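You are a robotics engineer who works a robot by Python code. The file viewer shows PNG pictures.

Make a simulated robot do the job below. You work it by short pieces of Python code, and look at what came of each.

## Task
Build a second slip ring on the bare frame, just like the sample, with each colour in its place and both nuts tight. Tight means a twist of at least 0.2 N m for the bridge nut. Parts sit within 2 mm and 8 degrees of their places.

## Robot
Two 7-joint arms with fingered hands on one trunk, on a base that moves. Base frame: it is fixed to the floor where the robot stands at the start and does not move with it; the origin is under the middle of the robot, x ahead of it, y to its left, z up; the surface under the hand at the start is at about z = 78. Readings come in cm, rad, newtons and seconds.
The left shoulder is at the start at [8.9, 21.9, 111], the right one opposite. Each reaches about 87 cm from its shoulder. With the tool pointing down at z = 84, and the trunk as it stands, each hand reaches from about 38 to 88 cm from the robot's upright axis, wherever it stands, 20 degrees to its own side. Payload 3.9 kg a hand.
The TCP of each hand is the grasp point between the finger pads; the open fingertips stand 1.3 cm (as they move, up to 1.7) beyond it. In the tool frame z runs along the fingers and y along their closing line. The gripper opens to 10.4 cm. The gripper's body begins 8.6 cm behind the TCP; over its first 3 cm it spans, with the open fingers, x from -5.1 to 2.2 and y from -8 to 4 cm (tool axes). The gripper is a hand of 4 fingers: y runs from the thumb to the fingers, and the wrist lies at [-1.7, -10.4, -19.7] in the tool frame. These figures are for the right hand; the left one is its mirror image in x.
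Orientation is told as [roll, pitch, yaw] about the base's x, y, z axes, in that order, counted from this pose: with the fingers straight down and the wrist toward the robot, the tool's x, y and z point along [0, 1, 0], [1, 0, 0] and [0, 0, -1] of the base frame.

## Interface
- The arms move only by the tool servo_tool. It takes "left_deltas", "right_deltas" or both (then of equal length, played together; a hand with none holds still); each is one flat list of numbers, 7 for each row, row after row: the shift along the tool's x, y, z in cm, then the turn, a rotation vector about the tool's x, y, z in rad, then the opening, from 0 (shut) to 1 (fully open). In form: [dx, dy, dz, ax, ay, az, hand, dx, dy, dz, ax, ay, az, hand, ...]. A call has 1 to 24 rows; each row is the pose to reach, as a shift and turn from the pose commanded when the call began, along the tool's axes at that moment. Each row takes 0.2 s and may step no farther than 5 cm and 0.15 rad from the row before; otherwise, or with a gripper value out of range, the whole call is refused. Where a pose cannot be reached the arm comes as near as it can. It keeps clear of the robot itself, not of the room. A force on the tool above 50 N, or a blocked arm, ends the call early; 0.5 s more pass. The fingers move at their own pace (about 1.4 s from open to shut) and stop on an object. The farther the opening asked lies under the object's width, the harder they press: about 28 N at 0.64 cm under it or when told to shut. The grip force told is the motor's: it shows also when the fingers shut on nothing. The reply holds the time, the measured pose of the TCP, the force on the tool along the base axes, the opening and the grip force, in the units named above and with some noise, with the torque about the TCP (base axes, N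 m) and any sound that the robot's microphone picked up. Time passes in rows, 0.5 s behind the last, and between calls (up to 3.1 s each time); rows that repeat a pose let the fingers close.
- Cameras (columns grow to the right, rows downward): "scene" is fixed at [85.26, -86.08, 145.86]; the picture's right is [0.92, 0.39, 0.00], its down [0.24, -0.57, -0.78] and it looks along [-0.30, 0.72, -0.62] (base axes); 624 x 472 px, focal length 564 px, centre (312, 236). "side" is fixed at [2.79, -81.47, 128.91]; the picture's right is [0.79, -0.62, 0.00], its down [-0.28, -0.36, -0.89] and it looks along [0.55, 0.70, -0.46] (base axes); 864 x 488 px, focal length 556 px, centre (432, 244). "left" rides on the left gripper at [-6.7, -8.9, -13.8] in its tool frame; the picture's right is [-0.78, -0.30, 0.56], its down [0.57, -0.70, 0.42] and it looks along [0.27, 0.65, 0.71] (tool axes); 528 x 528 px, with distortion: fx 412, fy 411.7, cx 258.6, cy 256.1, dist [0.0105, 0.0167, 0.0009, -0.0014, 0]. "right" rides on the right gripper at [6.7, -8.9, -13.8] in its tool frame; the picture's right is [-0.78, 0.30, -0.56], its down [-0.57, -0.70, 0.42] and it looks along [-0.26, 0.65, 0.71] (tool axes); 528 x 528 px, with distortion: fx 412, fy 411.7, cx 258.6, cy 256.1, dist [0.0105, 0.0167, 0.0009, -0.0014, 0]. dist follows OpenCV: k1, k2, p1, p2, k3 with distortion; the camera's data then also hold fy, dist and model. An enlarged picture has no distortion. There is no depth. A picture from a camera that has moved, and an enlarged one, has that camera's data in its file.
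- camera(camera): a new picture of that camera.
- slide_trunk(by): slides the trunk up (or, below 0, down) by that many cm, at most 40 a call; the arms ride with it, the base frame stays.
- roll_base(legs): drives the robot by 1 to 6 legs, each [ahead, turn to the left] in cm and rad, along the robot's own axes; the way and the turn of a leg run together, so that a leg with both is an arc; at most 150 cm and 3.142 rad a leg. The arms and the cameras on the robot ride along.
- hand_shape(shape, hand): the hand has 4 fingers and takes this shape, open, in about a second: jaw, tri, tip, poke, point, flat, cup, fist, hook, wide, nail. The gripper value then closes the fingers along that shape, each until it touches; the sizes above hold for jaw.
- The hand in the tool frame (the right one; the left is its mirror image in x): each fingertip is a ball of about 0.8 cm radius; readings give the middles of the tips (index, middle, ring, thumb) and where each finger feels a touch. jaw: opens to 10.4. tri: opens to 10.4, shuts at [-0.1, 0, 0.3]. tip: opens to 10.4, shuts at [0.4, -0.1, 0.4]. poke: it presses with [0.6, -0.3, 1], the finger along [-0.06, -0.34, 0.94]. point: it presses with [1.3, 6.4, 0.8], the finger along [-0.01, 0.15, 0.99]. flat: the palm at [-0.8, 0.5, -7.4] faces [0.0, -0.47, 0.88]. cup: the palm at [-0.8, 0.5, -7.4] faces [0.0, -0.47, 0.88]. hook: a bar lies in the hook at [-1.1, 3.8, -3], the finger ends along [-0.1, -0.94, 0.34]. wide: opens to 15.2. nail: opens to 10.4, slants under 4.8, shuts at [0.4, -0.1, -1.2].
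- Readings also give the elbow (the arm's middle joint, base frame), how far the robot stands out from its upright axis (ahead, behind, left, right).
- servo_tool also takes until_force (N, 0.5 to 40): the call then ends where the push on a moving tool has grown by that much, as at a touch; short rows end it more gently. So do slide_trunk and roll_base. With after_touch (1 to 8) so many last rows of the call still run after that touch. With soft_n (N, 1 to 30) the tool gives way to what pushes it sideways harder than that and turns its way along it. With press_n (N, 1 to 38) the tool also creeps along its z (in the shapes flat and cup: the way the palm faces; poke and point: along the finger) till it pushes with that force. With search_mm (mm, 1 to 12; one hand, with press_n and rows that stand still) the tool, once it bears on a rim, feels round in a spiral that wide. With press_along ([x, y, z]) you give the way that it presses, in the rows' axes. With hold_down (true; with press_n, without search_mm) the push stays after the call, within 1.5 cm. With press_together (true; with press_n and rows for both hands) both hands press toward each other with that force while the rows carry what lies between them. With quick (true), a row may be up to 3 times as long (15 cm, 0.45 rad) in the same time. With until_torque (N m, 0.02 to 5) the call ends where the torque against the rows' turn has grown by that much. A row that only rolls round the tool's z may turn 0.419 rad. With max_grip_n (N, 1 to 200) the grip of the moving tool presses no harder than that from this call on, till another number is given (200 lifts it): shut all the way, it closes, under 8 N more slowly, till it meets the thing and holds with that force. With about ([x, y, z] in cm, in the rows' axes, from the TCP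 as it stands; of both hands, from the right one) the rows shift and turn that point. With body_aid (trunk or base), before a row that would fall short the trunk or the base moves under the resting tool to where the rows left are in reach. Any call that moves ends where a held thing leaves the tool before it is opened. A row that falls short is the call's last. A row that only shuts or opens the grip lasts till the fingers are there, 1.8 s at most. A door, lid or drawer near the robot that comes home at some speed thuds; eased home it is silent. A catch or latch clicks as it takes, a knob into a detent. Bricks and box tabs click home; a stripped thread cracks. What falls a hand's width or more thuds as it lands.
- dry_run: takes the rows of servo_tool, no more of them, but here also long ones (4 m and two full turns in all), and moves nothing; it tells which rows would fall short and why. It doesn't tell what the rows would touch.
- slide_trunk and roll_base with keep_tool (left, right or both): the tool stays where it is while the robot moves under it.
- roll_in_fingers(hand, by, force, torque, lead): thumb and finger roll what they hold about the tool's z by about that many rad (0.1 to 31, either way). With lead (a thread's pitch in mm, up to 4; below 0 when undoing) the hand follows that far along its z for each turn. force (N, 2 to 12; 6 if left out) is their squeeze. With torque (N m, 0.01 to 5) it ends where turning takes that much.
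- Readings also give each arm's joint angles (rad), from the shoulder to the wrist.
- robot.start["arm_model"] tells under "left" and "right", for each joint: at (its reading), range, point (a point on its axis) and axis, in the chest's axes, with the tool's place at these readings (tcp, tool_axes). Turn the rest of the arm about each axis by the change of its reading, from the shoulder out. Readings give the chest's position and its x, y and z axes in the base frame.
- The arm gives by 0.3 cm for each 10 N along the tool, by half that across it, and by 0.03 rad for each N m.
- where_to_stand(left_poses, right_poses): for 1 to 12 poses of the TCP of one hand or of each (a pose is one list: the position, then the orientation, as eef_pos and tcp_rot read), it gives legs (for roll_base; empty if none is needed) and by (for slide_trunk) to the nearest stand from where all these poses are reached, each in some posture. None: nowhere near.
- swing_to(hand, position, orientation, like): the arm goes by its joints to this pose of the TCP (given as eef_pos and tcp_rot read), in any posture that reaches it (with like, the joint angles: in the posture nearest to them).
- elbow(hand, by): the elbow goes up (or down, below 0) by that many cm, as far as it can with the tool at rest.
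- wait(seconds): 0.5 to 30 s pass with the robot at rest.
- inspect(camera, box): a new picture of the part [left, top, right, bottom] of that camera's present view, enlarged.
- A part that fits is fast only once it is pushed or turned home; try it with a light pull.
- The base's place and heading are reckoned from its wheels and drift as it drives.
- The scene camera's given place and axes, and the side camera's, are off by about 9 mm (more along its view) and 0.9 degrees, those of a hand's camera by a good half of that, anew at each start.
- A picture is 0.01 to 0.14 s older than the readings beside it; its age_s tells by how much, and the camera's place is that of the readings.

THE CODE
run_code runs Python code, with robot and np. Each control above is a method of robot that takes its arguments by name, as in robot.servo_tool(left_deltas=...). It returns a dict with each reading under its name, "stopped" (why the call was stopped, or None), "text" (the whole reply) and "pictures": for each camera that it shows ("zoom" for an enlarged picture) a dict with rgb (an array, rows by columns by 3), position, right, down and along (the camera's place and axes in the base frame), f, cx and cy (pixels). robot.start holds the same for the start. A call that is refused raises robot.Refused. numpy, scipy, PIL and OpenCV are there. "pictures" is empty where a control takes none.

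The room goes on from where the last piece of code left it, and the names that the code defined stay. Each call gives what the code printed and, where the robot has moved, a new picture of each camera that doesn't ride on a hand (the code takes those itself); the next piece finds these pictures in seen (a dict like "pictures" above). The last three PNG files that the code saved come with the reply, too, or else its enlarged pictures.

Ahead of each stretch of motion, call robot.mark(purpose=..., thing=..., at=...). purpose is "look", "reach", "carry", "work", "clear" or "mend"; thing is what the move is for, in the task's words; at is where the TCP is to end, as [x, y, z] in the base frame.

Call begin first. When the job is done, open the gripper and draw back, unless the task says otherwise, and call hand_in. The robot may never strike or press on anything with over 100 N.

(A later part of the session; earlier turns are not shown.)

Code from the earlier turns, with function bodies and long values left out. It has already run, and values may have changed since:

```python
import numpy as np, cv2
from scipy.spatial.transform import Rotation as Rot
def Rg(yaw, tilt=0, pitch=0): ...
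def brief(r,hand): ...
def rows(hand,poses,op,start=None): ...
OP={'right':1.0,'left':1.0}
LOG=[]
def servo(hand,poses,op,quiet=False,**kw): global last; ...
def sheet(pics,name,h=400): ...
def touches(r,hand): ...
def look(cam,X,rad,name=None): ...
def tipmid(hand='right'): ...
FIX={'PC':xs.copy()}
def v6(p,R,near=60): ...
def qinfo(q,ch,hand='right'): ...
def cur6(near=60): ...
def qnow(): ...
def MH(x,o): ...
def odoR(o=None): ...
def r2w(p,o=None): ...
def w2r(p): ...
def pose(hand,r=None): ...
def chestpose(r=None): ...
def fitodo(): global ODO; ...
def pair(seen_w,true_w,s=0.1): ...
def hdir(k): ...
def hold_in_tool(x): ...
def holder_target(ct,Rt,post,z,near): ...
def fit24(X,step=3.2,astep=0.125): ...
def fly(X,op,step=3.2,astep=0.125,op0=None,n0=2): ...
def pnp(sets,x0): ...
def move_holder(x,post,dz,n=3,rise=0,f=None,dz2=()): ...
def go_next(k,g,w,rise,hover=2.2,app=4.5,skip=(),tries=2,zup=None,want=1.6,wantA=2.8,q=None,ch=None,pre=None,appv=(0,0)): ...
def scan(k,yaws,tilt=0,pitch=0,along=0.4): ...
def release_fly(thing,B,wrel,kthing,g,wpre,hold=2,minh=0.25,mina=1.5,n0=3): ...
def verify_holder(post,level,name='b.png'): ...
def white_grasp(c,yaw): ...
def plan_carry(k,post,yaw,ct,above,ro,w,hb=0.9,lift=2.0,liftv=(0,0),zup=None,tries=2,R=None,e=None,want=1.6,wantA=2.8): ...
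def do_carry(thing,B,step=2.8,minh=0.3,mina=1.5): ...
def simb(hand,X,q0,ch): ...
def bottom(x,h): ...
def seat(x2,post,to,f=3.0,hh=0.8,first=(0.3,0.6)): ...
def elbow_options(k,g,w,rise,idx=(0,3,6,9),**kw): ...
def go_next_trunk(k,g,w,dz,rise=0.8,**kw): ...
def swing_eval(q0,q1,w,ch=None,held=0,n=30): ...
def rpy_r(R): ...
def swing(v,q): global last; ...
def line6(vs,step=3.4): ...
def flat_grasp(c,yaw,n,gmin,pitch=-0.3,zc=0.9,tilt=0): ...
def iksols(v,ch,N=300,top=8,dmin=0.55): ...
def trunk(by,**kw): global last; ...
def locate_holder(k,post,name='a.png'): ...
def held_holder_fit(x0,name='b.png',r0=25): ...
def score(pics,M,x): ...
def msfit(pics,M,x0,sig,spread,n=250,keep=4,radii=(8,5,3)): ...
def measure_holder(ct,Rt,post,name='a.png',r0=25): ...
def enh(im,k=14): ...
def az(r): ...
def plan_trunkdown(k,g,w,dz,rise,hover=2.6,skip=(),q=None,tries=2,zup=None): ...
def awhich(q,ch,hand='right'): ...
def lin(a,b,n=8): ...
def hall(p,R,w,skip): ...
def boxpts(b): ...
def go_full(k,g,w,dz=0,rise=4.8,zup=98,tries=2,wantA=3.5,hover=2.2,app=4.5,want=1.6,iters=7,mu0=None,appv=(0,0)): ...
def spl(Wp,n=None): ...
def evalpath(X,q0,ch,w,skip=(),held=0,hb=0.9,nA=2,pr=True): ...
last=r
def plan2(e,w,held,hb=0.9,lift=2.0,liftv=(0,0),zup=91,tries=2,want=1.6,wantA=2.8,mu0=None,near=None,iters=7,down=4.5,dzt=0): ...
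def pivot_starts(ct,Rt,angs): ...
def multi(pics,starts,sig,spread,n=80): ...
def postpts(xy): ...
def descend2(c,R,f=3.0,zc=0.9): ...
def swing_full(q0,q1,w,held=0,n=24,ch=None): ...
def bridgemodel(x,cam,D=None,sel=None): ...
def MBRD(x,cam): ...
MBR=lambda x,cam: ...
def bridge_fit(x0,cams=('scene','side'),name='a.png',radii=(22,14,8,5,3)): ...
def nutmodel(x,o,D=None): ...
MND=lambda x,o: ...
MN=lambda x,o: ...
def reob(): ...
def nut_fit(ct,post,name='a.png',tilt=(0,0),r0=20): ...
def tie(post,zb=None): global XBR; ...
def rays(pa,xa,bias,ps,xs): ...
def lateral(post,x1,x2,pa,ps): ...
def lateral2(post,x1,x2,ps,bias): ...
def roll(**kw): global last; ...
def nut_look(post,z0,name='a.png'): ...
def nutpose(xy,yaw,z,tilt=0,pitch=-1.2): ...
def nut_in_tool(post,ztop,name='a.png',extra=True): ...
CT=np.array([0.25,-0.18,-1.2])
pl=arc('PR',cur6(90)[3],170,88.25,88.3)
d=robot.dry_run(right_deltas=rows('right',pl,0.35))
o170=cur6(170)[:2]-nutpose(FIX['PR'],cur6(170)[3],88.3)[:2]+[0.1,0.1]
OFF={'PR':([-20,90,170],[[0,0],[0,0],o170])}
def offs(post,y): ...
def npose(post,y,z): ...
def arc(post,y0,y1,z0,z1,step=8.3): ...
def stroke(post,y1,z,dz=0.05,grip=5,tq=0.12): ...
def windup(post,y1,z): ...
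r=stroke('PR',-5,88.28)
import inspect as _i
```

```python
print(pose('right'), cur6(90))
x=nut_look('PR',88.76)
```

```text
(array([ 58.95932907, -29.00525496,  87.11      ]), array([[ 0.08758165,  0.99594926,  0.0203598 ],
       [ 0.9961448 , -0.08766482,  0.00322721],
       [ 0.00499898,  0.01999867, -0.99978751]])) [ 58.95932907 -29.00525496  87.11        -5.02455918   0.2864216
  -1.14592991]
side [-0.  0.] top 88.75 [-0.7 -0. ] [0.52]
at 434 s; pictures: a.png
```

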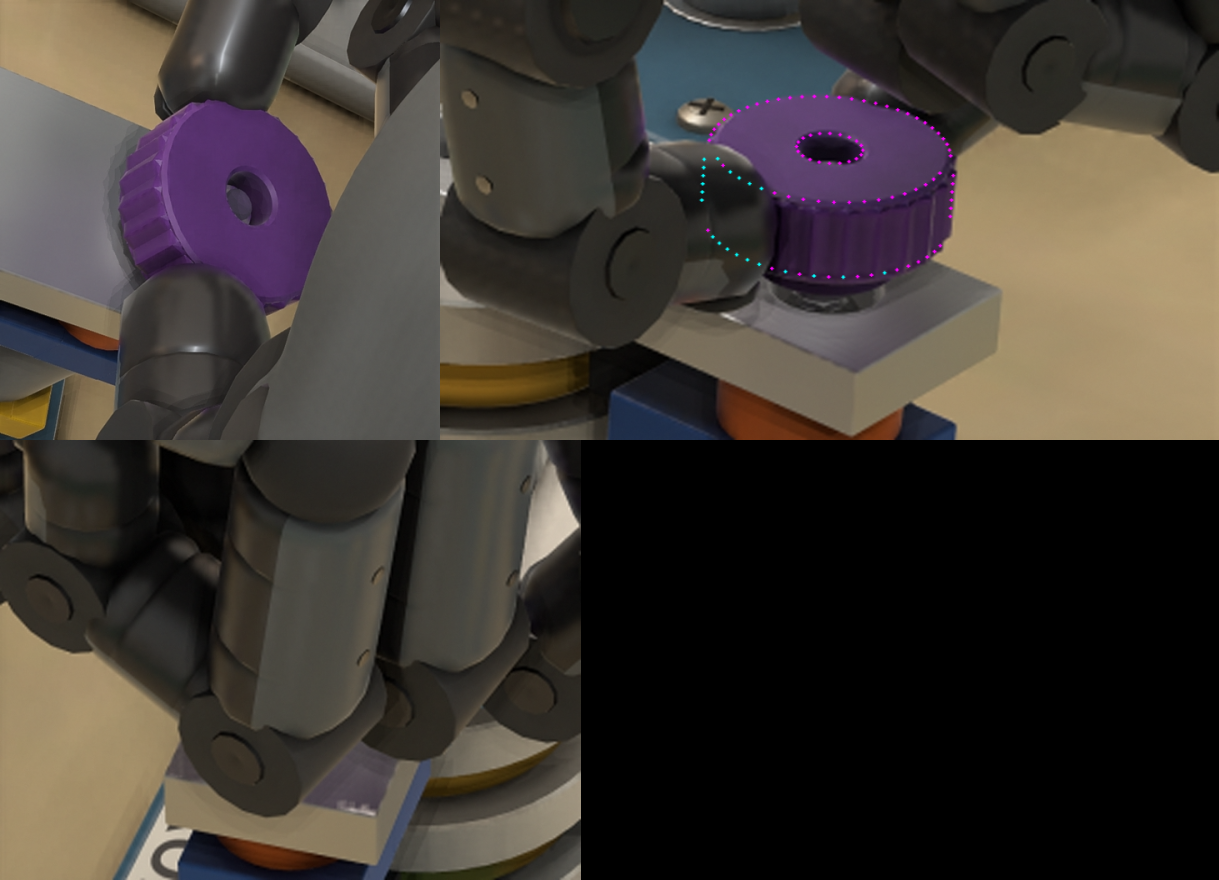

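```python
OFF['PR']=([-20,20,90,170],[[0,0.11],[0,0.09],[0,0],[0.27,0.10]])
robot.mark(purpose='work',thing='bridge nut',at=[float(v) for v in w2r(npose('PR',-5,88.2)[0])])
r=windup('PR',170,88.25)
r=stroke('PR',-5,88.25,dz=0.07)
x=nut_look('PR',88.72)
```

```text
t 440.6 stop None pos [58.04, -29.78, 86.93] rot [  0.2  -1.4 169.6] F [-0.5, -0.1, 0.8] T [-0.02, 0.03, -0.01] open 3.68 grip 0.1 tips [0.89, 2.53, -1.21] [0.11, -2.7, -1.35] elb [37.77, -36.21, 121.9] q [-0.607, 1.121, 0.185, 1.662, 1.571, -1.752, -2.532] chest [11.13, 3.63, 131.97]
[]
t 446.4 stop None pos [58.27, -29.6, 87.06] rot [ 0.  -1.4 -5.5] F [1.3, 0.2, 0.1] T [0.0, 0.02, 0.03] open 1.91 grip 5.2 tips [0.89, 1.49, -1.17] [0.1, -1.87, -1.33] elb [13.37, -22.27, 111.25] q [-0.852, 0.031, 0.539, 2.164, 0.414, -0.824, 0.126] chest [11.24, 3.79, 132.06]
24 ['right_touch: [[0.52, 1.1, -1.25], -, -, [0.05, -1.27, -1.29]]'] gap 1.86 []
side [ 0.01 -0.01] top 88.72 [-0.7  0.2] [0.68]
at 446 s; pictures: scene, side, a.png
```

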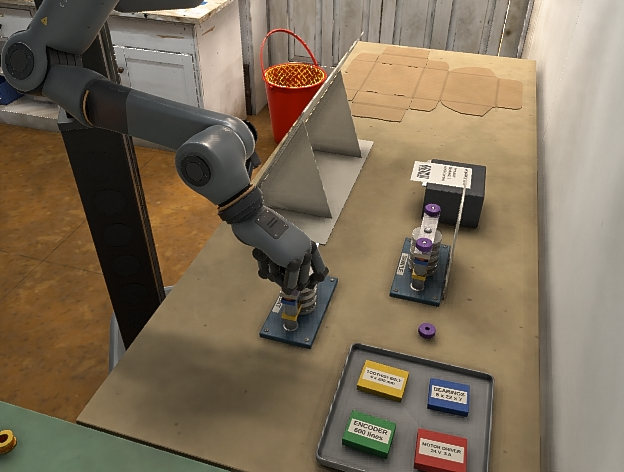

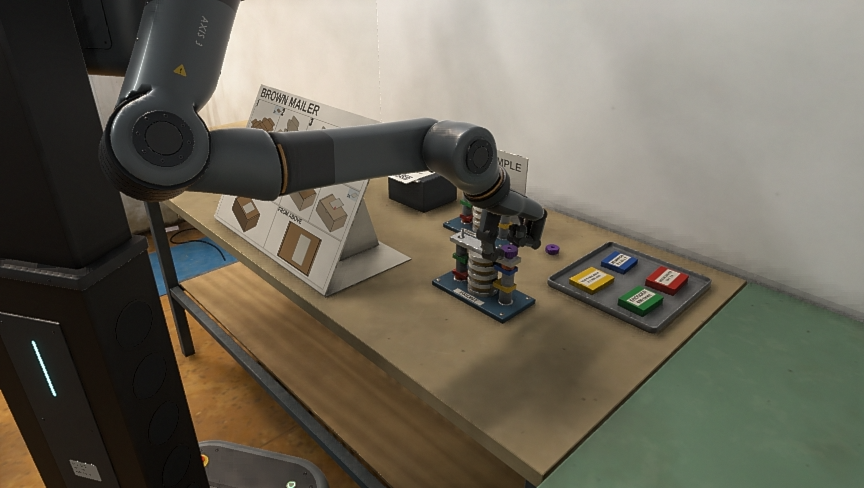

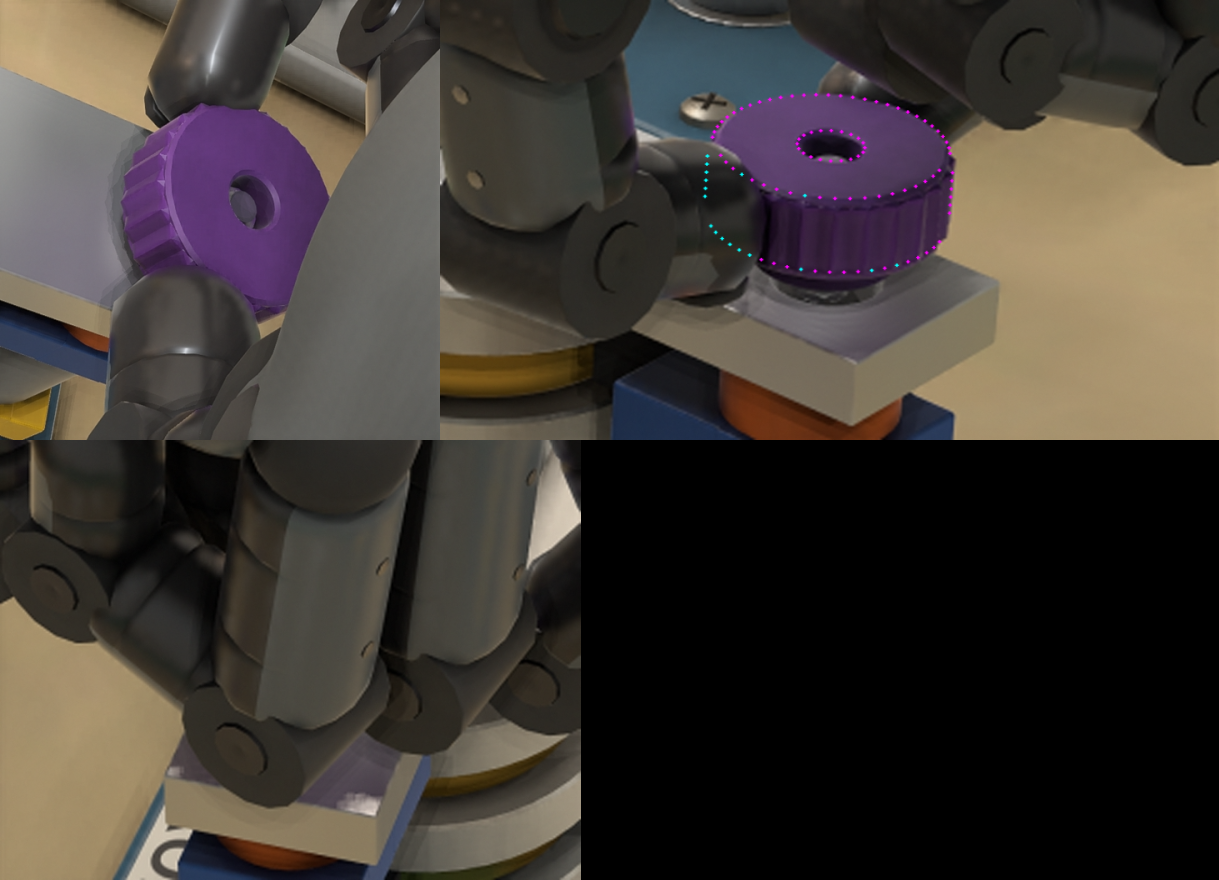

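```python
z=88.22
for i in range(3):
    r=windup('PR',170,z)
    if r['stopped']: break
    r=stroke('PR',-5,z,dz=0.06);z-=0.03
    x=nut_look('PR',88.68-0.04*i)
    if r['stopped']: break
```

```text
t 452.4 stop None pos [58.12, -29.47, 87.07] rot [  0.   -1.  169.4] F [0.1, -0.1, -0.5] T [-0.02, 0.0, -0.01] open 3.54 grip 0.0 tips [0.93, 2.5, -1.09] [0.08, -2.68, -1.28] elb [37.78, -35.99, 121.81] q [-0.604, 1.117, 0.187, 1.663, 1.571, -1.745, -2.529] chest [11.19, 3.77, 132.04]
[]
t 458.4 stop None pos [58.41, -29.81, 86.81] rot [-0.1 -1.1 -6. ] F [-1.5, -2.1, -0.7] T [0.06, -0.05, 0.05] open 1.79 grip 5.0 tips [0.85, 1.53, -1.14] [-0.09, -1.95, -1.3] elb [13.79, -22.59, 110.92] q [-0.845, 0.037, 0.541, 2.154, 0.41, -0.829, 0.131] chest [11.12, 3.78, 132.16]
24 ['right_touch: [[0.73, 1.02, -1.02], -, -, [0.18, -1.42, -1.31]]'] gap 2.01 []
side [ 0.03 -0.01] top 88.66 [-0.8  0.1] [0.67]
t 464.5 stop None pos [58.14, -29.17, 87.13] rot [  0.   -1.3 169.7] F [-0.3, 0.0, 0.1] T [0.0, 0.01, -0.02] open 3.66 grip 0.0 tips [0.93, 2.41, -1.19] [-0.01, -2.63, -1.39] elb [38.43, -35.86, 122.21] q [-0.606, 1.127, 0.18, 1.67, 1.578, -1.745, -2.525] chest [11.14, 3.79, 132.12]
[]
t 470.4 stop None pos [58.31, -29.78, 87.04] rot [ 0.3 -1.3 -5.6] F [1.7, 2.1, 0.9] T [0.01, 0.01, 0.0] open 2.02 grip 3.8 tips [0.95, 1.55, -1.12] [0.05, -2.02, -1.4] elb [13.3, -22.64, 111.33] q [-0.859, 0.042, 0.539, 2.159, 0.426, -0.819, 0.131] chest [11.23, 3.88, 131.97]
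24 ['right_touch: [[0.47, 1.17, -1.2], -, -, [0.11, -1.3, -1.36]]'] gap 2.09 []
side [ 0.02 -0.01] top 88.63 [-0.6  0.4] [0.69]
t 476.5 stop None pos [58.13, -29.37, 86.77] rot [  0.2  -1.2 169.4] F [0.1, 0.2, 1.0] T [-0.02, 0.01, -0.04] open 3.65 grip 0.1 tips [1.01, 2.54, -1.14] [-0.03, -2.78, -1.26] elb [38.27, -36.2, 122.34] q [-0.604, 1.129, 0.169, 1.663, 1.578, -1.733, -2.524] chest [11.12, 3.7, 132.17]
[]
t 482.6 stop None pos [58.13, -29.72, 86.97] rot [ 0.  -1.  -5.7] F [2.2, 2.6, 0.0] T [-0.07, 0.03, -0.01] open 1.95 grip 3.6 tips [0.86, 1.63, -1.14] [0.22, -1.95, -1.32] elb [13.48, -22.71, 111.61] q [-0.859, 0.045, 0.534, 2.159, 0.415, -0.826, 0.141] chest [11.17, 3.81, 131.99]
24 ['right_touch: [[0.57, 1.24, -1.24], -, -, [0.14, -1.18, -1.28]]'] gap 2.04 []
side [ 0.02 -0.02] top 88.53 [ 1.8 -0.7] [0.77]
at 483 s; pictures: scene, side, a.png
```

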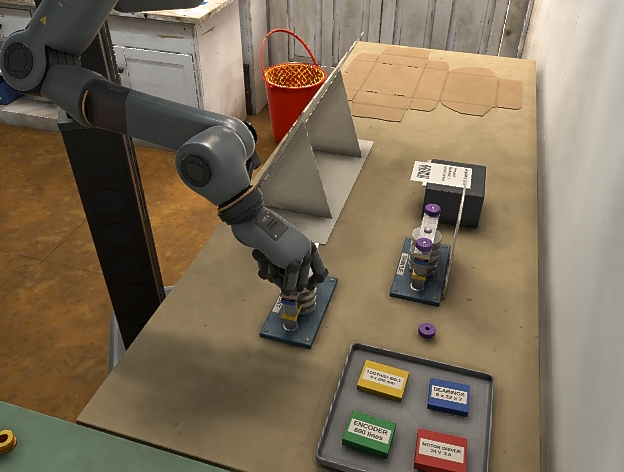

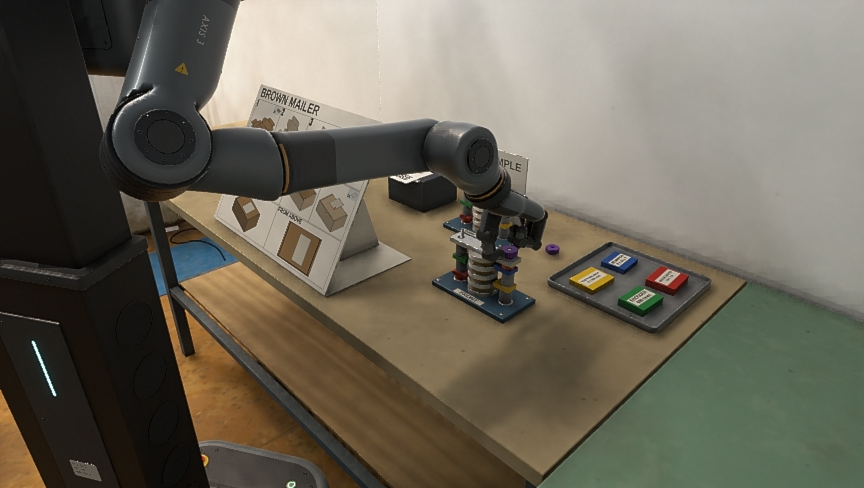

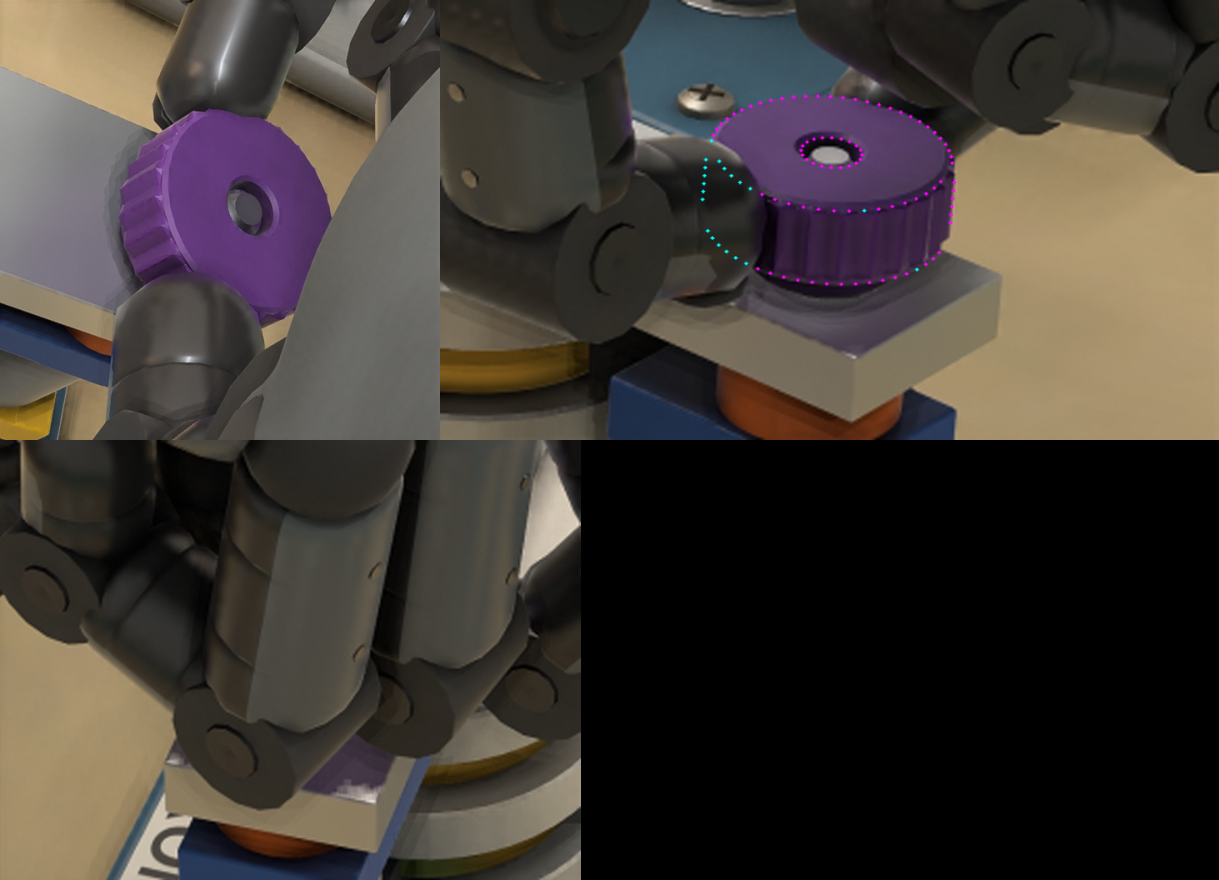

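```python
CMD=[None]
def cmd_init(pred=None,gain=0.4):
    p,R=pose('right')
    if pred is None: CMD[0]=(p,R);return
    dr=Rot.from_matrix(pred[1].T@R).as_rotvec()
    CMD[0]=(pred[0]+gain*(p-pred[0]),pred[1]@Rot.from_rotvec(gain*dr).as_matrix())
def servo2(pl,op,gain=0.35,**kw):
    global last
    r=robot.servo_tool(right_deltas=rows('right',pl,op,start=CMD[0]),**kw);last=r;OP['right']=float(np.ravel(op)[-1]);LOG.append(r['text']);brief(r,'right')
    cmd_init(None if r['stopped'] else pl[-1],gain);return r
def yawnow(): return v6(*CMD[0],90)[3]
def windup2(post,y1,z):
    pl=[CMD[0]]+arc(post,yawnow(),y1,z,z);r=servo2(pl,3.6/10.4);print(touches(r,'right'));return r
def stroke2(post,y1,z,dz=0.05,grip=5,tq=0.12):
    y0=yawnow();pl=[npose(post,y0,z)]+arc(post,y0,y1,z,z-dz)
    r=servo2(pl,0.0,max_grip_n=grip,until_torque=tq);print(len(pl),touches(r,'right'),'gap %.2f'%tipmid()[1]);return r
cmd_init(npose('PR',-5,88.10),0.6);print(v6(*CMD[0],90),v6(*npose('PR',-5,88.10),90))
z=88.18
for i in range(3):
    r=windup2('PR',169.5,z)
    if r['stopped']: break
    r=stroke2('PR',-5,z,dz=0.05);z-=0.01
    x=nut_look('PR',88.52-0.04*i)
    if r['stopped']: break
```

```text
[ 5.88155462e+01 -2.90616605e+01  8.69436131e+01 -5.08692800e+00
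  6.85679781e-05 -1.06441695e+00] [ 58.8847039  -29.12836137  86.90403282  -5.           0.
  -1.2       ]
t 488.6 stop None pos [58.21, -29.37, 87.03] rot [ 1.00e-01 -1.30e+00  1.69e+02] F [1.2, 0.0, 0.4] T [0.04, -0.01, 0.0] open 3.62 grip 0.0 tips [0.85, 2.49, -1.2] [0.08, -2.71, -1.29] elb [38.28, -36.13, 122.24] q [-0.611, 1.131, 0.182, 1.667, 1.587, -1.737, -2.522] chest [11.15, 3.79, 131.95]
[]
t 494.8 stop None pos [58.21, -29.92, 86.94] rot [-0.1 -1.3 -5.7] F [2.6, -1.6, 0.9] T [0.01, 0.03, 0.04] open 1.93 grip 3.8 tips [0.92, 1.62, -1.09] [0.05, -1.98, -1.31] elb [13.53, -22.88, 111.61] q [-0.862, 0.051, 0.532, 2.157, 0.414, -0.817, 0.145] chest [11.15, 3.77, 132.01]
24 ['right_touch: [[0.72, 1.06, -1.16], -, -, [0.18, -1.34, -1.34]]'] gap 2.11
side [ 0.02 -0.02] top 88.48 [ 1.6 -1.4] [0.76]
t 500.9 stop None pos [58.06, -29.32, 86.89] rot [  0.2  -1.  169. ] F [0.0, 0.6, 0.3] T [-0.01, 0.02, -0.01] open 3.53 grip 0.1 tips [0.89, 2.43, -1.02] [0.11, -2.68, -1.31] elb [38.03, -35.85, 121.76] q [-0.604, 1.117, 0.183, 1.667, 1.569, -1.744, -2.515] chest [11.14, 3.77, 131.95]
[]
t 506.1 stop None pos [58.25, -29.81, 86.99] rot [-0.1 -1.2 -5.7] F [0.4, 1.4, 0.0] T [-0.02, 0.02, -0.01] open 1.85 grip 3.6 tips [0.86, 1.43, -1.08] [0.09, -2.04, -1.3] elb [13.49, -22.15, 110.98] q [-0.843, 0.026, 0.548, 2.161, 0.415, -0.833, 0.117] chest [11.16, 3.8, 131.96]
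24 ['right_touch: [[0.57, 1.11, -1.1], -, -, [0.2, -1.36, -1.33]]'] gap 1.96
side [ 0.02 -0.02] top 88.44 [ 1.7 -1.2] [0.73]
t 512.2 stop None pos [58.34, -29.41, 86.91] rot [ -0.2  -1.2 168.8] F [-0.4, -1.0, -0.5] T [0.02, -0.01, -0.02] open 3.64 grip 0.1 tips [0.87, 2.52, -1.21] [0.08, -2.74, -1.24] elb [37.62, -35.73, 120.76] q [-0.588, 1.079, 0.206, 1.658, 1.539, -1.782, -2.524] chest [11.13, 3.77, 131.95]
[]
t 518.2 stop None pos [58.26, -29.73, 86.86] rot [ 0.2 -1.  -5.6] F [2.8, 0.0, 0.8] T [0.01, 0.01, 0.04] open 2.0 grip 3.9 tips [0.94, 1.65, -1.17] [0.06, -1.99, -1.31] elb [13.36, -23.9, 112.17] q [-0.88, 0.075, 0.515, 2.157, 0.415, -0.806, 0.175] chest [11.21, 3.78, 131.97]
24 ['right_touch: [[0.58, 1.08, -1.15], -, -, [0.13, -1.38, -1.28]]'] gap 2.15
side [ 0.02 -0.02] top 88.41 [ 1.9 -0.6] [0.8]
at 518 s; pictures: scene, side, a.png
```

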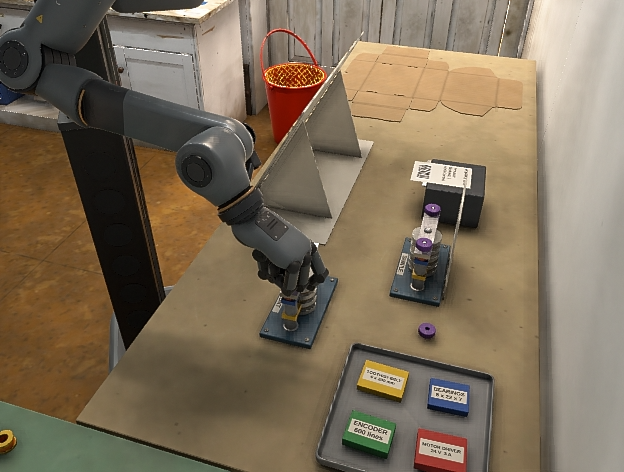

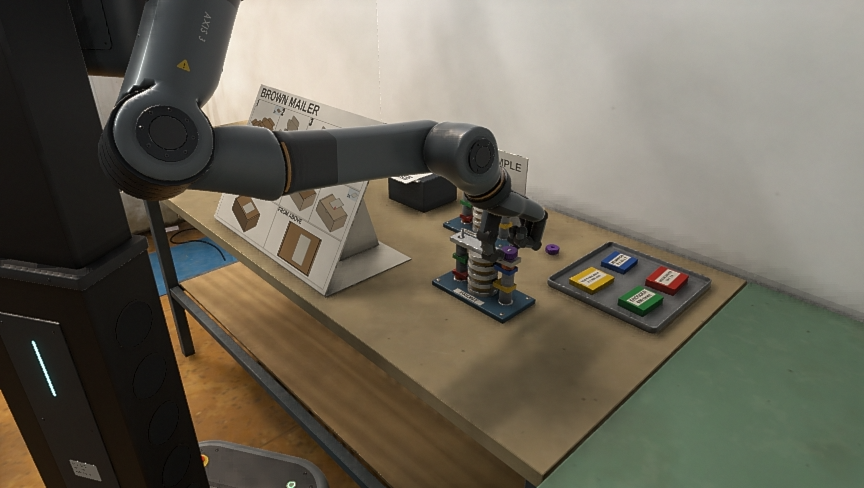

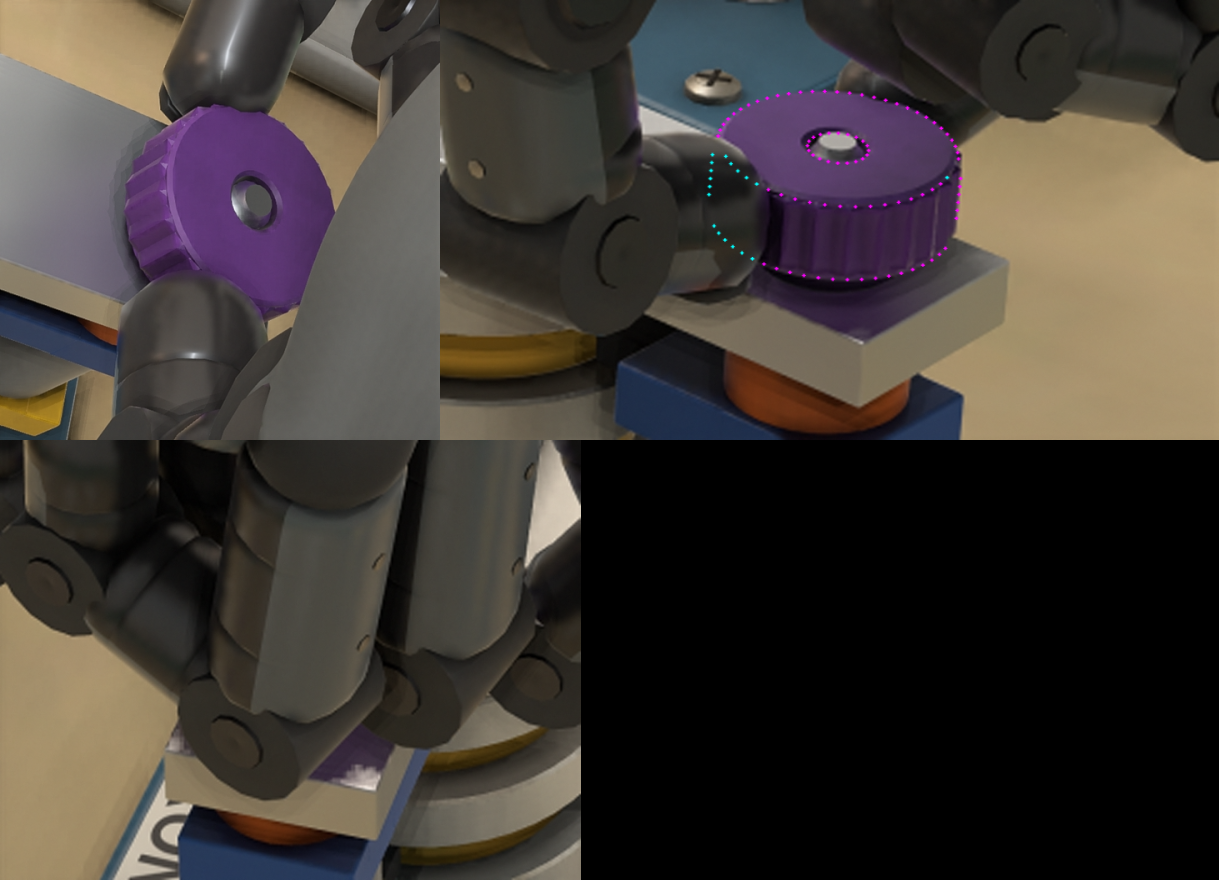

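```python
OFF['PR']=([-20,20,90,170],[[0.08,0.11],[0.06,0.09],[0,0],[0.24,0.08]])
r=windup2('PR',169.5,88.13)
if not r['stopped']:
    r=stroke2('PR',-5,88.13,dz=0.04,grip=8,tq=0.1)
    print([l for l in r['text'].split('\n') if 'sound' in l or 'stop' in l])
    x=nut_look('PR',88.38)
```

```text
t 524.3 stop None pos [58.18, -29.26, 87.02] rot [ 1.000e-01 -9.000e-01  1.694e+02] F [0.4, -0.5, -0.6] T [0.01, 0.02, 0.01] open 3.53 grip 0.1 tips [0.85, 2.4, -1.11] [0.0, -2.72, -1.31] elb [38.37, -36.03, 122.27] q [-0.613, 1.138, 0.176, 1.672, 1.587, -1.73, -2.52] chest [11.2, 3.77, 131.95]
[]
t 529.5 stop None pos [58.18, -29.9, 86.78] rot [ 0.1 -1.3 -5.6] F [0.2, -1.2, -0.3] T [0.05, 0.03, -0.01] open 1.85 grip 4.7 tips [0.92, 1.47, -1.19] [0.02, -1.91, -1.32] elb [13.53, -23.43, 112.02] q [-0.866, 0.058, 0.529, 2.152, 0.424, -0.808, 0.147] chest [11.2, 3.72, 132.07]
24 ['right_touch: [[0.72, 1.03, -1.1], -, -, [0.09, -1.27, -1.3]]'] gap 1.90
[]
side [-0.  0.] top 88.41 [-1.  -0.3] [0.63]
at 529 s; pictures: scene, side, a.png
```

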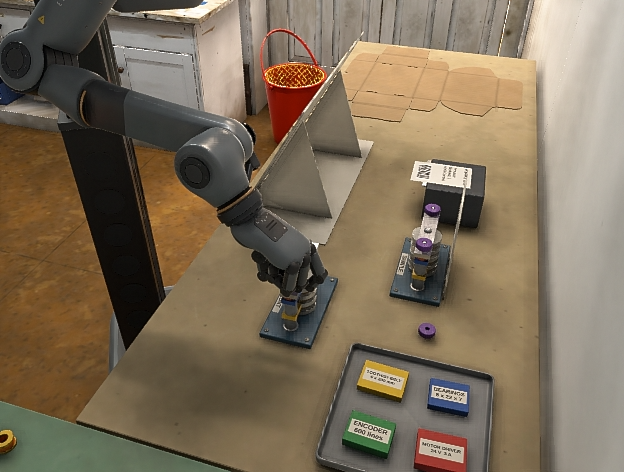

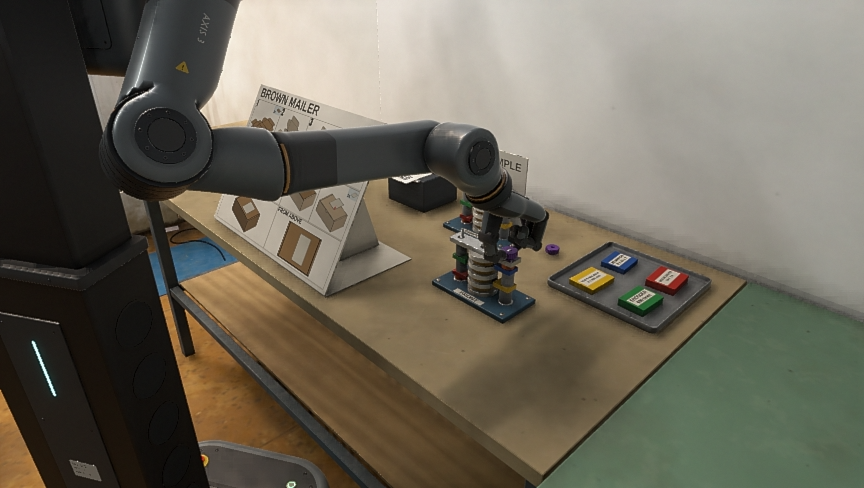

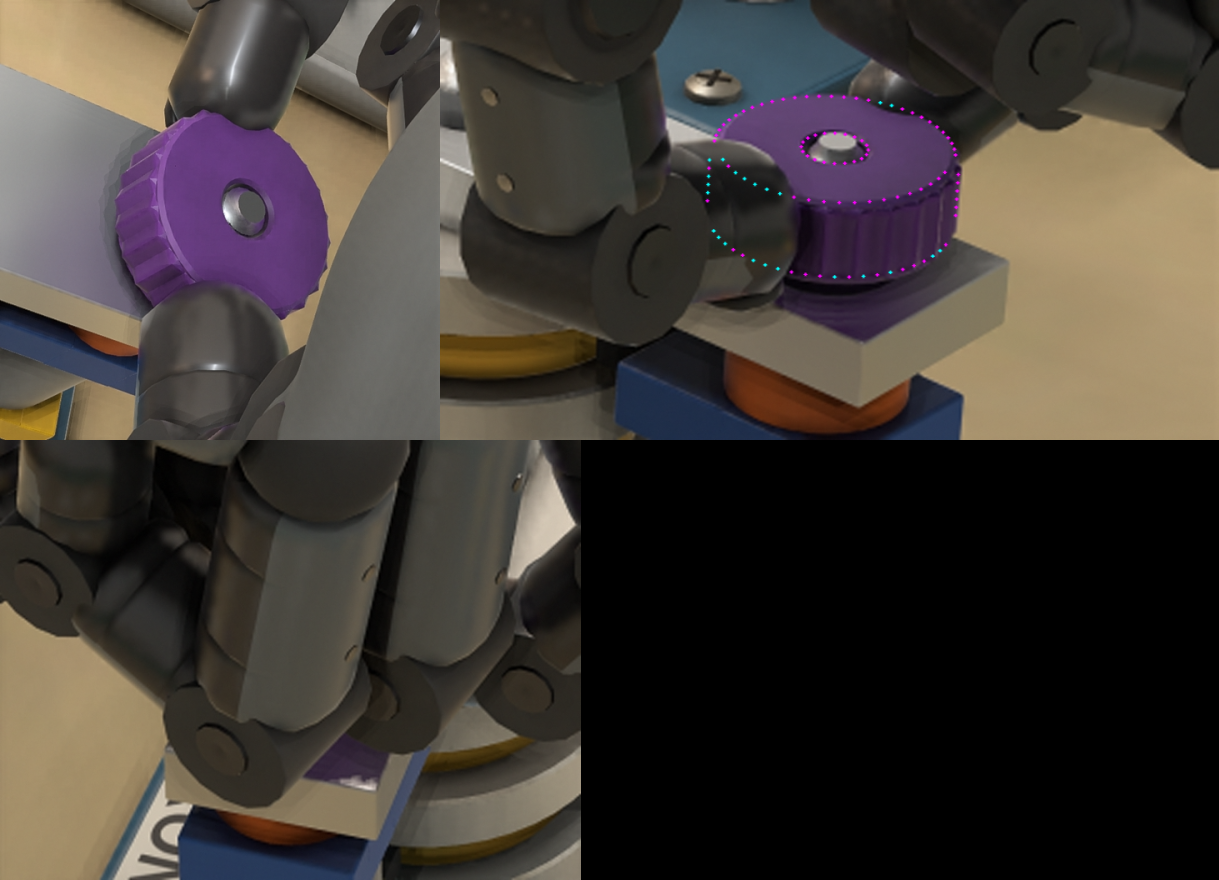

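```python
r=windup2('PR',169.5,88.12)
if not r['stopped']:
    x1,t=nut_in_tool('PR',88.38,'b.png')
    r=stroke2('PR',-5,88.12,dz=0.03,grip=12,tq=0.14)
    print([l for l in r['text'].split('\n') if 'sound' in l or 'stop' in l])
    x=nut_look('PR',88.36)
```

```text
t 535.5 stop None pos [58.06, -29.18, 87.06] rot [-1.000e-01 -1.200e+00  1.687e+02] F [1.2, -1.2, -0.1] T [-0.02, 0.0, -0.03] open 3.61 grip 0.1 tips [0.87, 2.53, -1.22] [0.02, -2.71, -1.28] elb [38.1, -35.76, 121.39] q [-0.6, 1.1, 0.197, 1.665, 1.56, -1.761, -2.519] chest [11.21, 3.77, 132.02]
[]
yaw 169 nut [-0.1   0.05] tool [ 0.44  0.04 -1.32] [0.62]
t 540.3 stop stopped in row 19 (right hand): the torque grew by the amount asked; the commanded pose is now the measured one pos [58.5, -29.73, 86.87] rot [ 0.  -1.3 41.4] F [0.1, -0.3, 0.5] T [0.05, -0.04, 0.1] open 1.92 grip 12.1 tips [0.86, 1.46, -1.28] [0.0, -1.85, -1.24] elb [18.62, -33.59, 118.48] q [-0.991, 0.497, 0.599, 1.99, 1.419, -0.848, -0.862] chest [11.21, 3.71, 131.96]
24 ['right_touch: [[0.48, 1.03, -0.67], -, -, [0.15, -1.34, -1.26]]'] gap 1.82
['stopped in row 19 (right hand): the torque grew by the amount asked; the commanded pose is now the measured one']
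side [ 0.01 -0.02] top 88.0 [-1.2  1.1] [0.66]
at 540 s; pictures: scene, side, b.png, a.png
```

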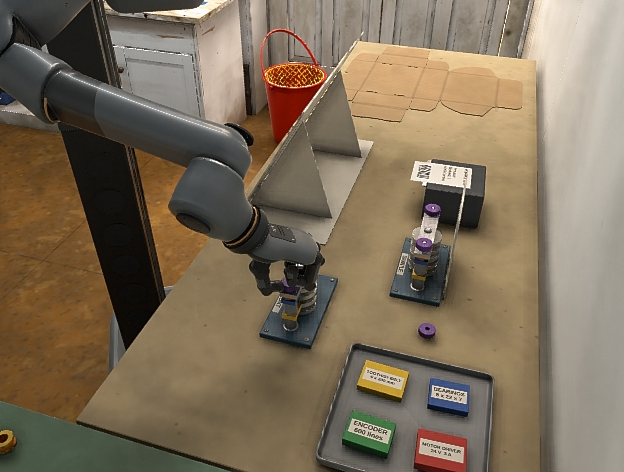

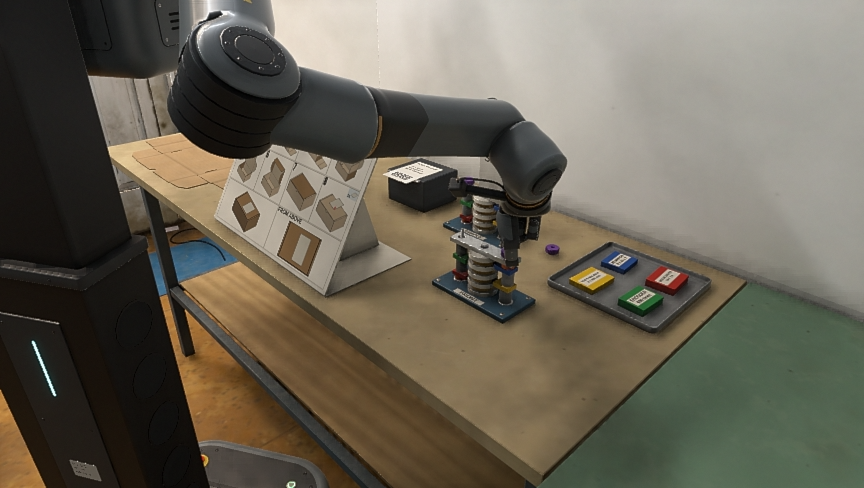

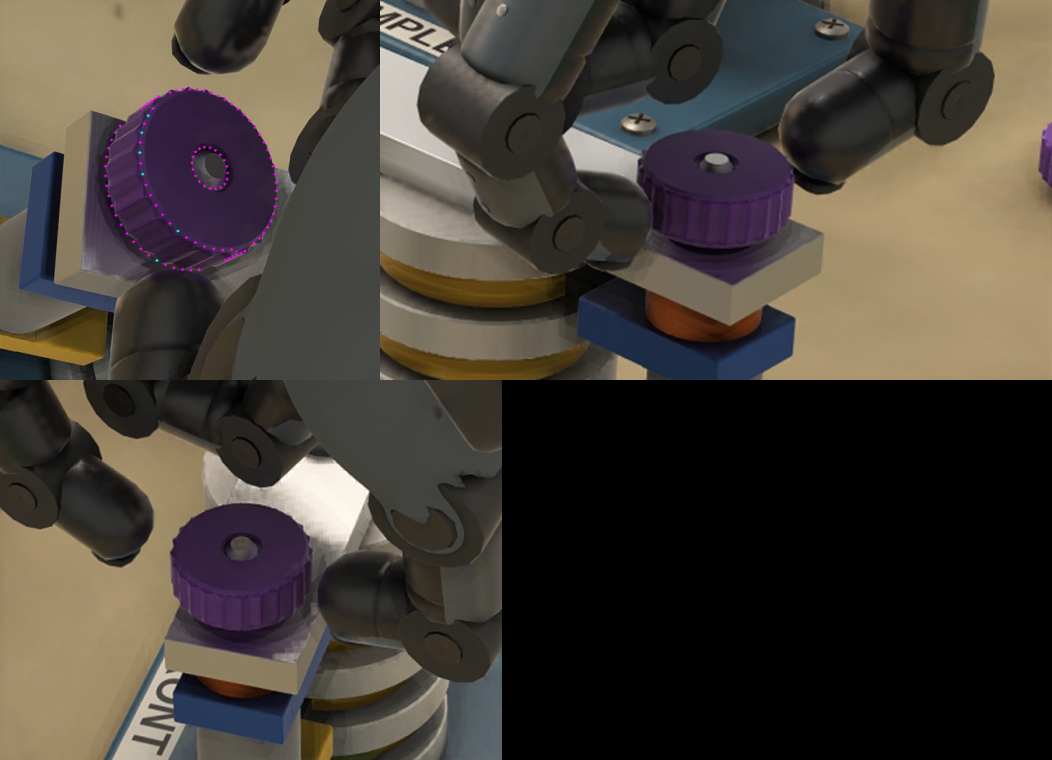

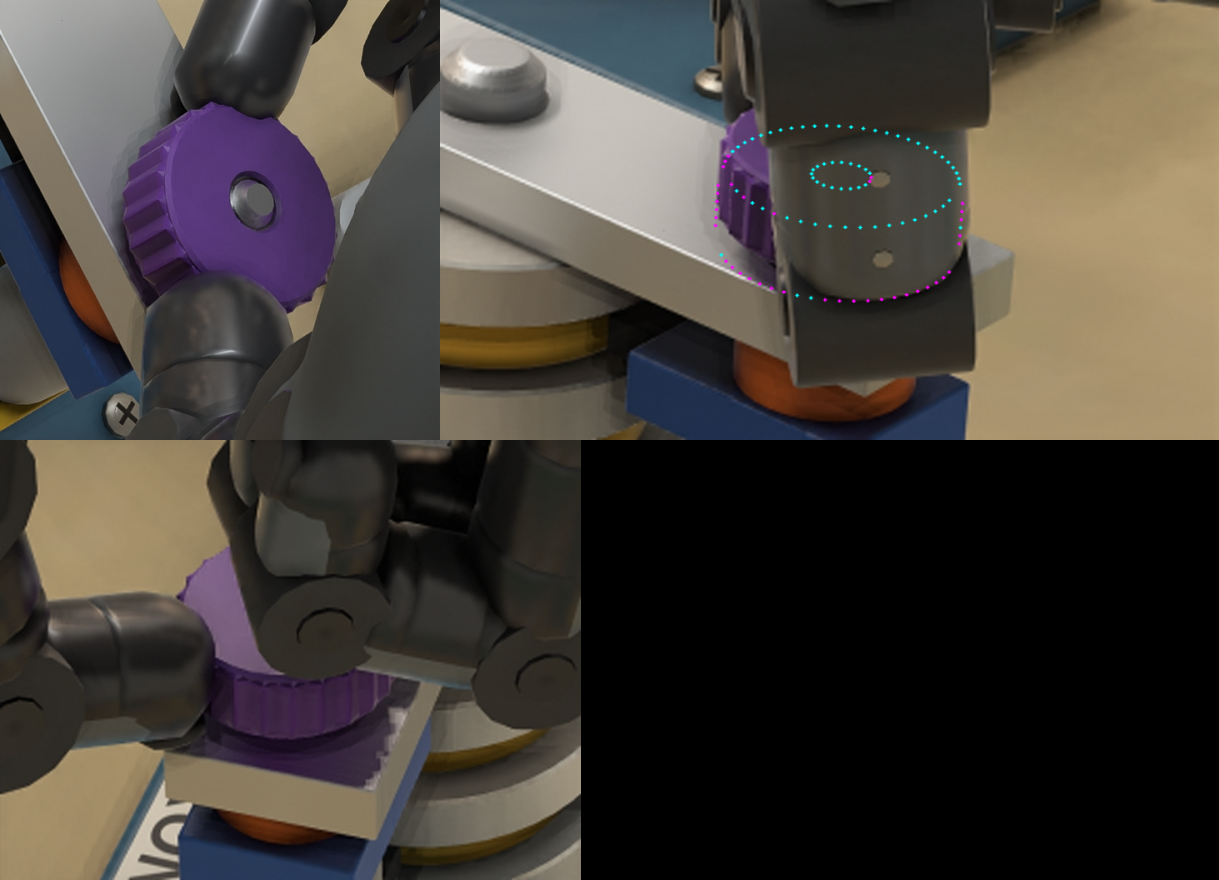

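```python
ref_scene=look('scene',np.r_[FIX['PC'],80],10);ref_side=look('side',np.r_[FIX['PC'],80],10)
def tighten(post,deg,grip,tq,step=1.6,hold=2):
    p0,R0=CMD[0];c=p0+R0@np.array([0.3,-0.18,-1.2]);n=int(round(deg/step));pl=[(p0,R0)]*hold
    for i in range(n):
        Rz=Rot.from_euler('z',-np.radians(deg*(i+1)/n)).as_matrix();pl.append((c+Rz@(p0-c),Rz@R0))
    r=servo2(pl,0.0,max_grip_n=grip,until_torque=tq);print(len(pl),touches(r,'right'),'gap %.2f'%tipmid()[1],[l for l in r['text'].split('\n') if 'sound' in l or 'mean' in l]);return r
r=tighten('PR',35,22,0.2)
a=look('right',np.r_[FIX['PR'],87.8],2.6);s2=look('scene',np.r_[FIX['PC'],80],10)
sheet([a,ref_scene,s2],'a.png',420)
```

```text
t 546.7 stop None pos [58.43, -29.38, 86.85] rot [ 0.1 -1.4  6.5] F [-2.7, 8.9, 0.6] T [-0.05, -0.18, 0.0] open 1.58 grip 21.8 tips [0.77, 1.48, -1.18] [0.36, -1.78, -1.32] elb [13.72, -24.17, 111.98] q [-0.864, 0.089, 0.588, 2.149, 0.674, -0.84, -0.169] chest [11.14, 3.89, 131.87]
24 ['right_touch: [[0.31, 0.88, -0.51], -, -, [0.11, -1.13, -1.29]]'] gap 1.69 []
at 547 s; pictures: scene, side, a.png
```

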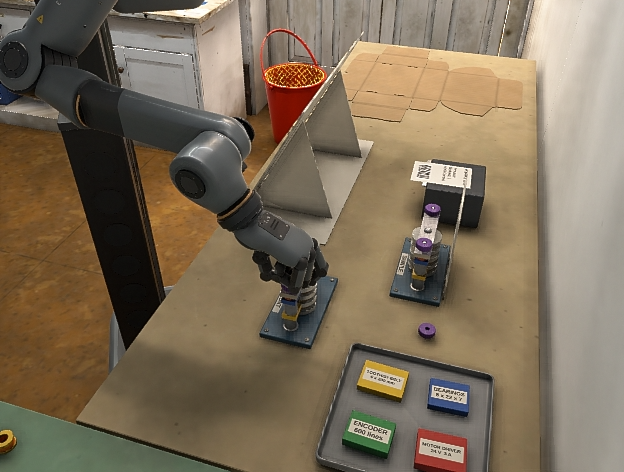

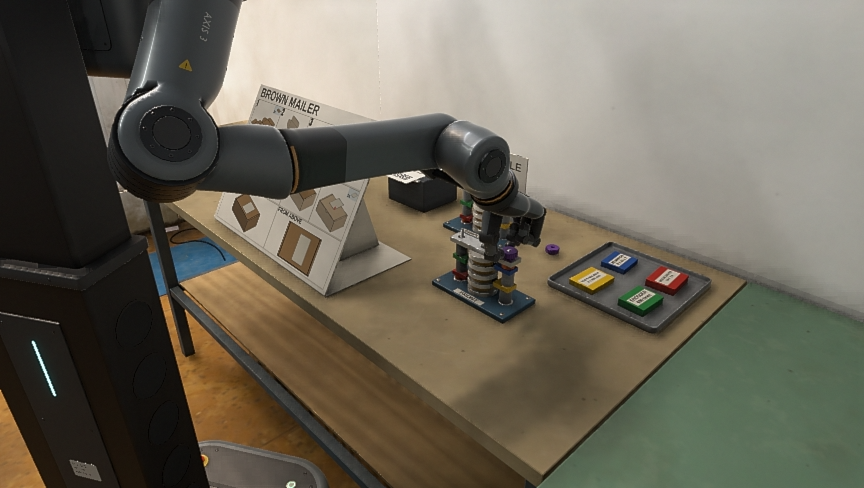

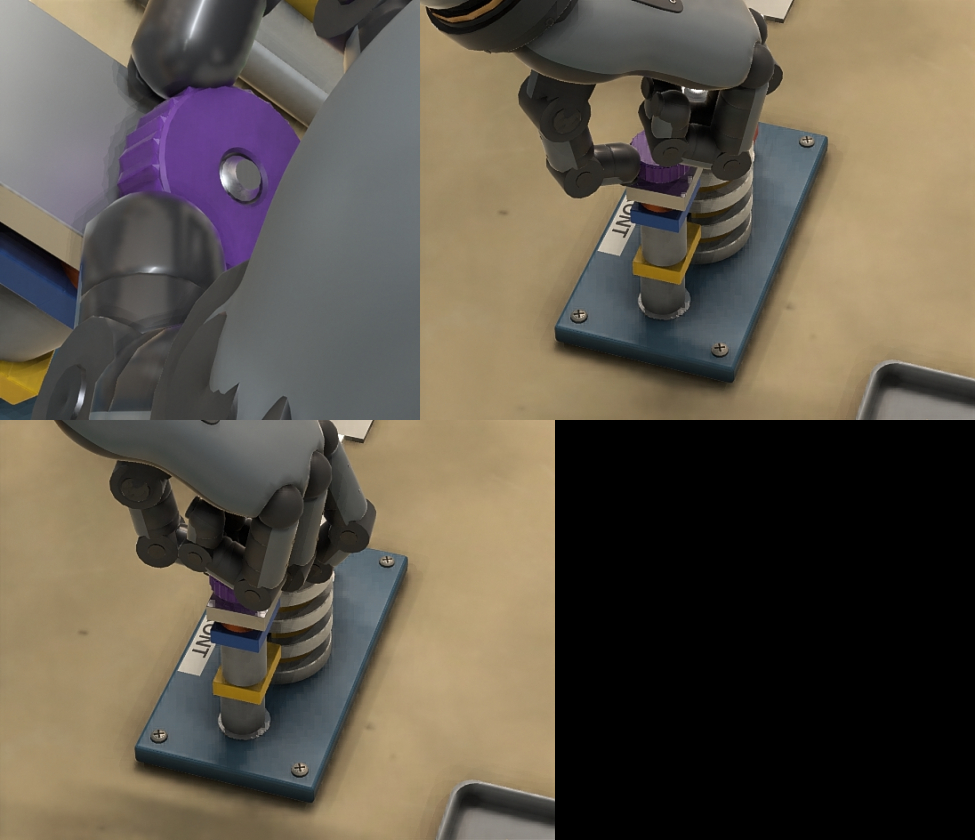

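```python
print(last['text'][-900:])
p0,R0=CMD[0];y0=yawnow()
tgt=np.r_[FIX['PR'],90.6]
robot.mark(purpose='mend',thing='bridge nut',at=[float(v) for v in w2r(tgt)])
pc=npose('PR',y0,88.15)[0]
pl=[(p0,R0),(pc,R0),(pc+[0,0,0.3],R0)]
n=13
for i in range(n):
    u=(i+1)/n;s=u;w=np.sin(min(1,u*1.8)*np.pi/2)
    pl.append((pc+[0,0,0.3]+(tgt-pc-[0,0,0.3])*w,Rg(y0+(100-y0)*s,0,-1.2*(1-s))))
r=servo2(pl,4.0/10.4,max_grip_n=8)
r=robot.hand_shape(shape='tri',hand='right');last=r;OP['right']=1.0;brief(r,'right');print(r['right_fingertips'])
x=nut_look('PR',88.36)
```

```text
gles: [1.21, 0.723, -0.611, 2.122, 0.963, -2.011, 1.229]
left_elbow: [18.43, 52.11, 129.44]
right_eef_pos: [58.43, -29.38, 86.85]
right_tcp_rot: [0.001, -0.025, 0.114]
right_contact_force: [-2.7, 8.9, 0.6]
right_wrist_torque: [-0.05, -0.18, 0.0]
right_opening: 1.58
right_gripper_force: 21.8
right_shape: nail
right_fingertips: [[0.77, 1.48, -1.18], [-1.03, -0.2, -5.84], [-2.99, -0.4, -6.48], [0.36, -1.78, -1.32]]
right_touch: [[0.31, 0.88, -0.51], -, -, [0.11, -1.13, -1.29]]
right_joint angles: [-0.864, 0.089, 0.588, 2.149, 0.674, -0.84, -0.169]
right_elbow: [13.72, -24.17, 111.98]
right joints allow a turn about the tool's z of: [0.349, -3.84]
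trunk travel left (down, up): [-77.2, 16.8]
robot x, y, heading: [10.98, 3.73, 0.657]
stands out: [60.5, 24.2, 41.5, 60.7]
chest position: [11.14, 3.89, 131.87]
chest axes: [[0.7946, 0.6072, -0.0008], [-0.6072, 0.7946, -0.0011], [0.0, 0.0014, 1.0]]
t 551.8 stop None pos [57.95, -29.68, 90.65] rot [  0.2  -1.2 106.5] F [-0.4, 0.2, 0.4] T [0.02, -0.03, 0.02] open 4.07 grip 0.2 tips [0.99, 2.67, -1.24] [0.12, -2.92, -1.45] elb [28.45, -35.42, 117.87] q [-0.764, 0.761, 0.675, 1.738, 1.693, -1.63, -1.763] chest [11.21, 3.6, 131.92]
t 552.7 stop None pos [57.92, -29.68, 90.69] rot [  0.2  -1.2 106.3] F [-0.5, 0.1, 0.0] T [0.01, 0.01, 0.0] open 9.43 grip 0.0 tips [1.18, 5.74, 0.33] [0.04, -5.87, 0.14] elb [28.45, -35.42, 117.87] q [-0.764, 0.759, 0.675, 1.74, 1.693, -1.628, -1.759] chest [11.17, 3.75, 131.91]
[[1.18, 5.74, 0.33], [-1.08, 5.44, 0.4], [-2.97, -0.69, -5.44], [0.04, -5.87, 0.14]]
side [ 0.01 -0.02] top 88.36 [ 1.6 -1.6] [0.78]
at 554 s; pictures: scene, side, a.png
```

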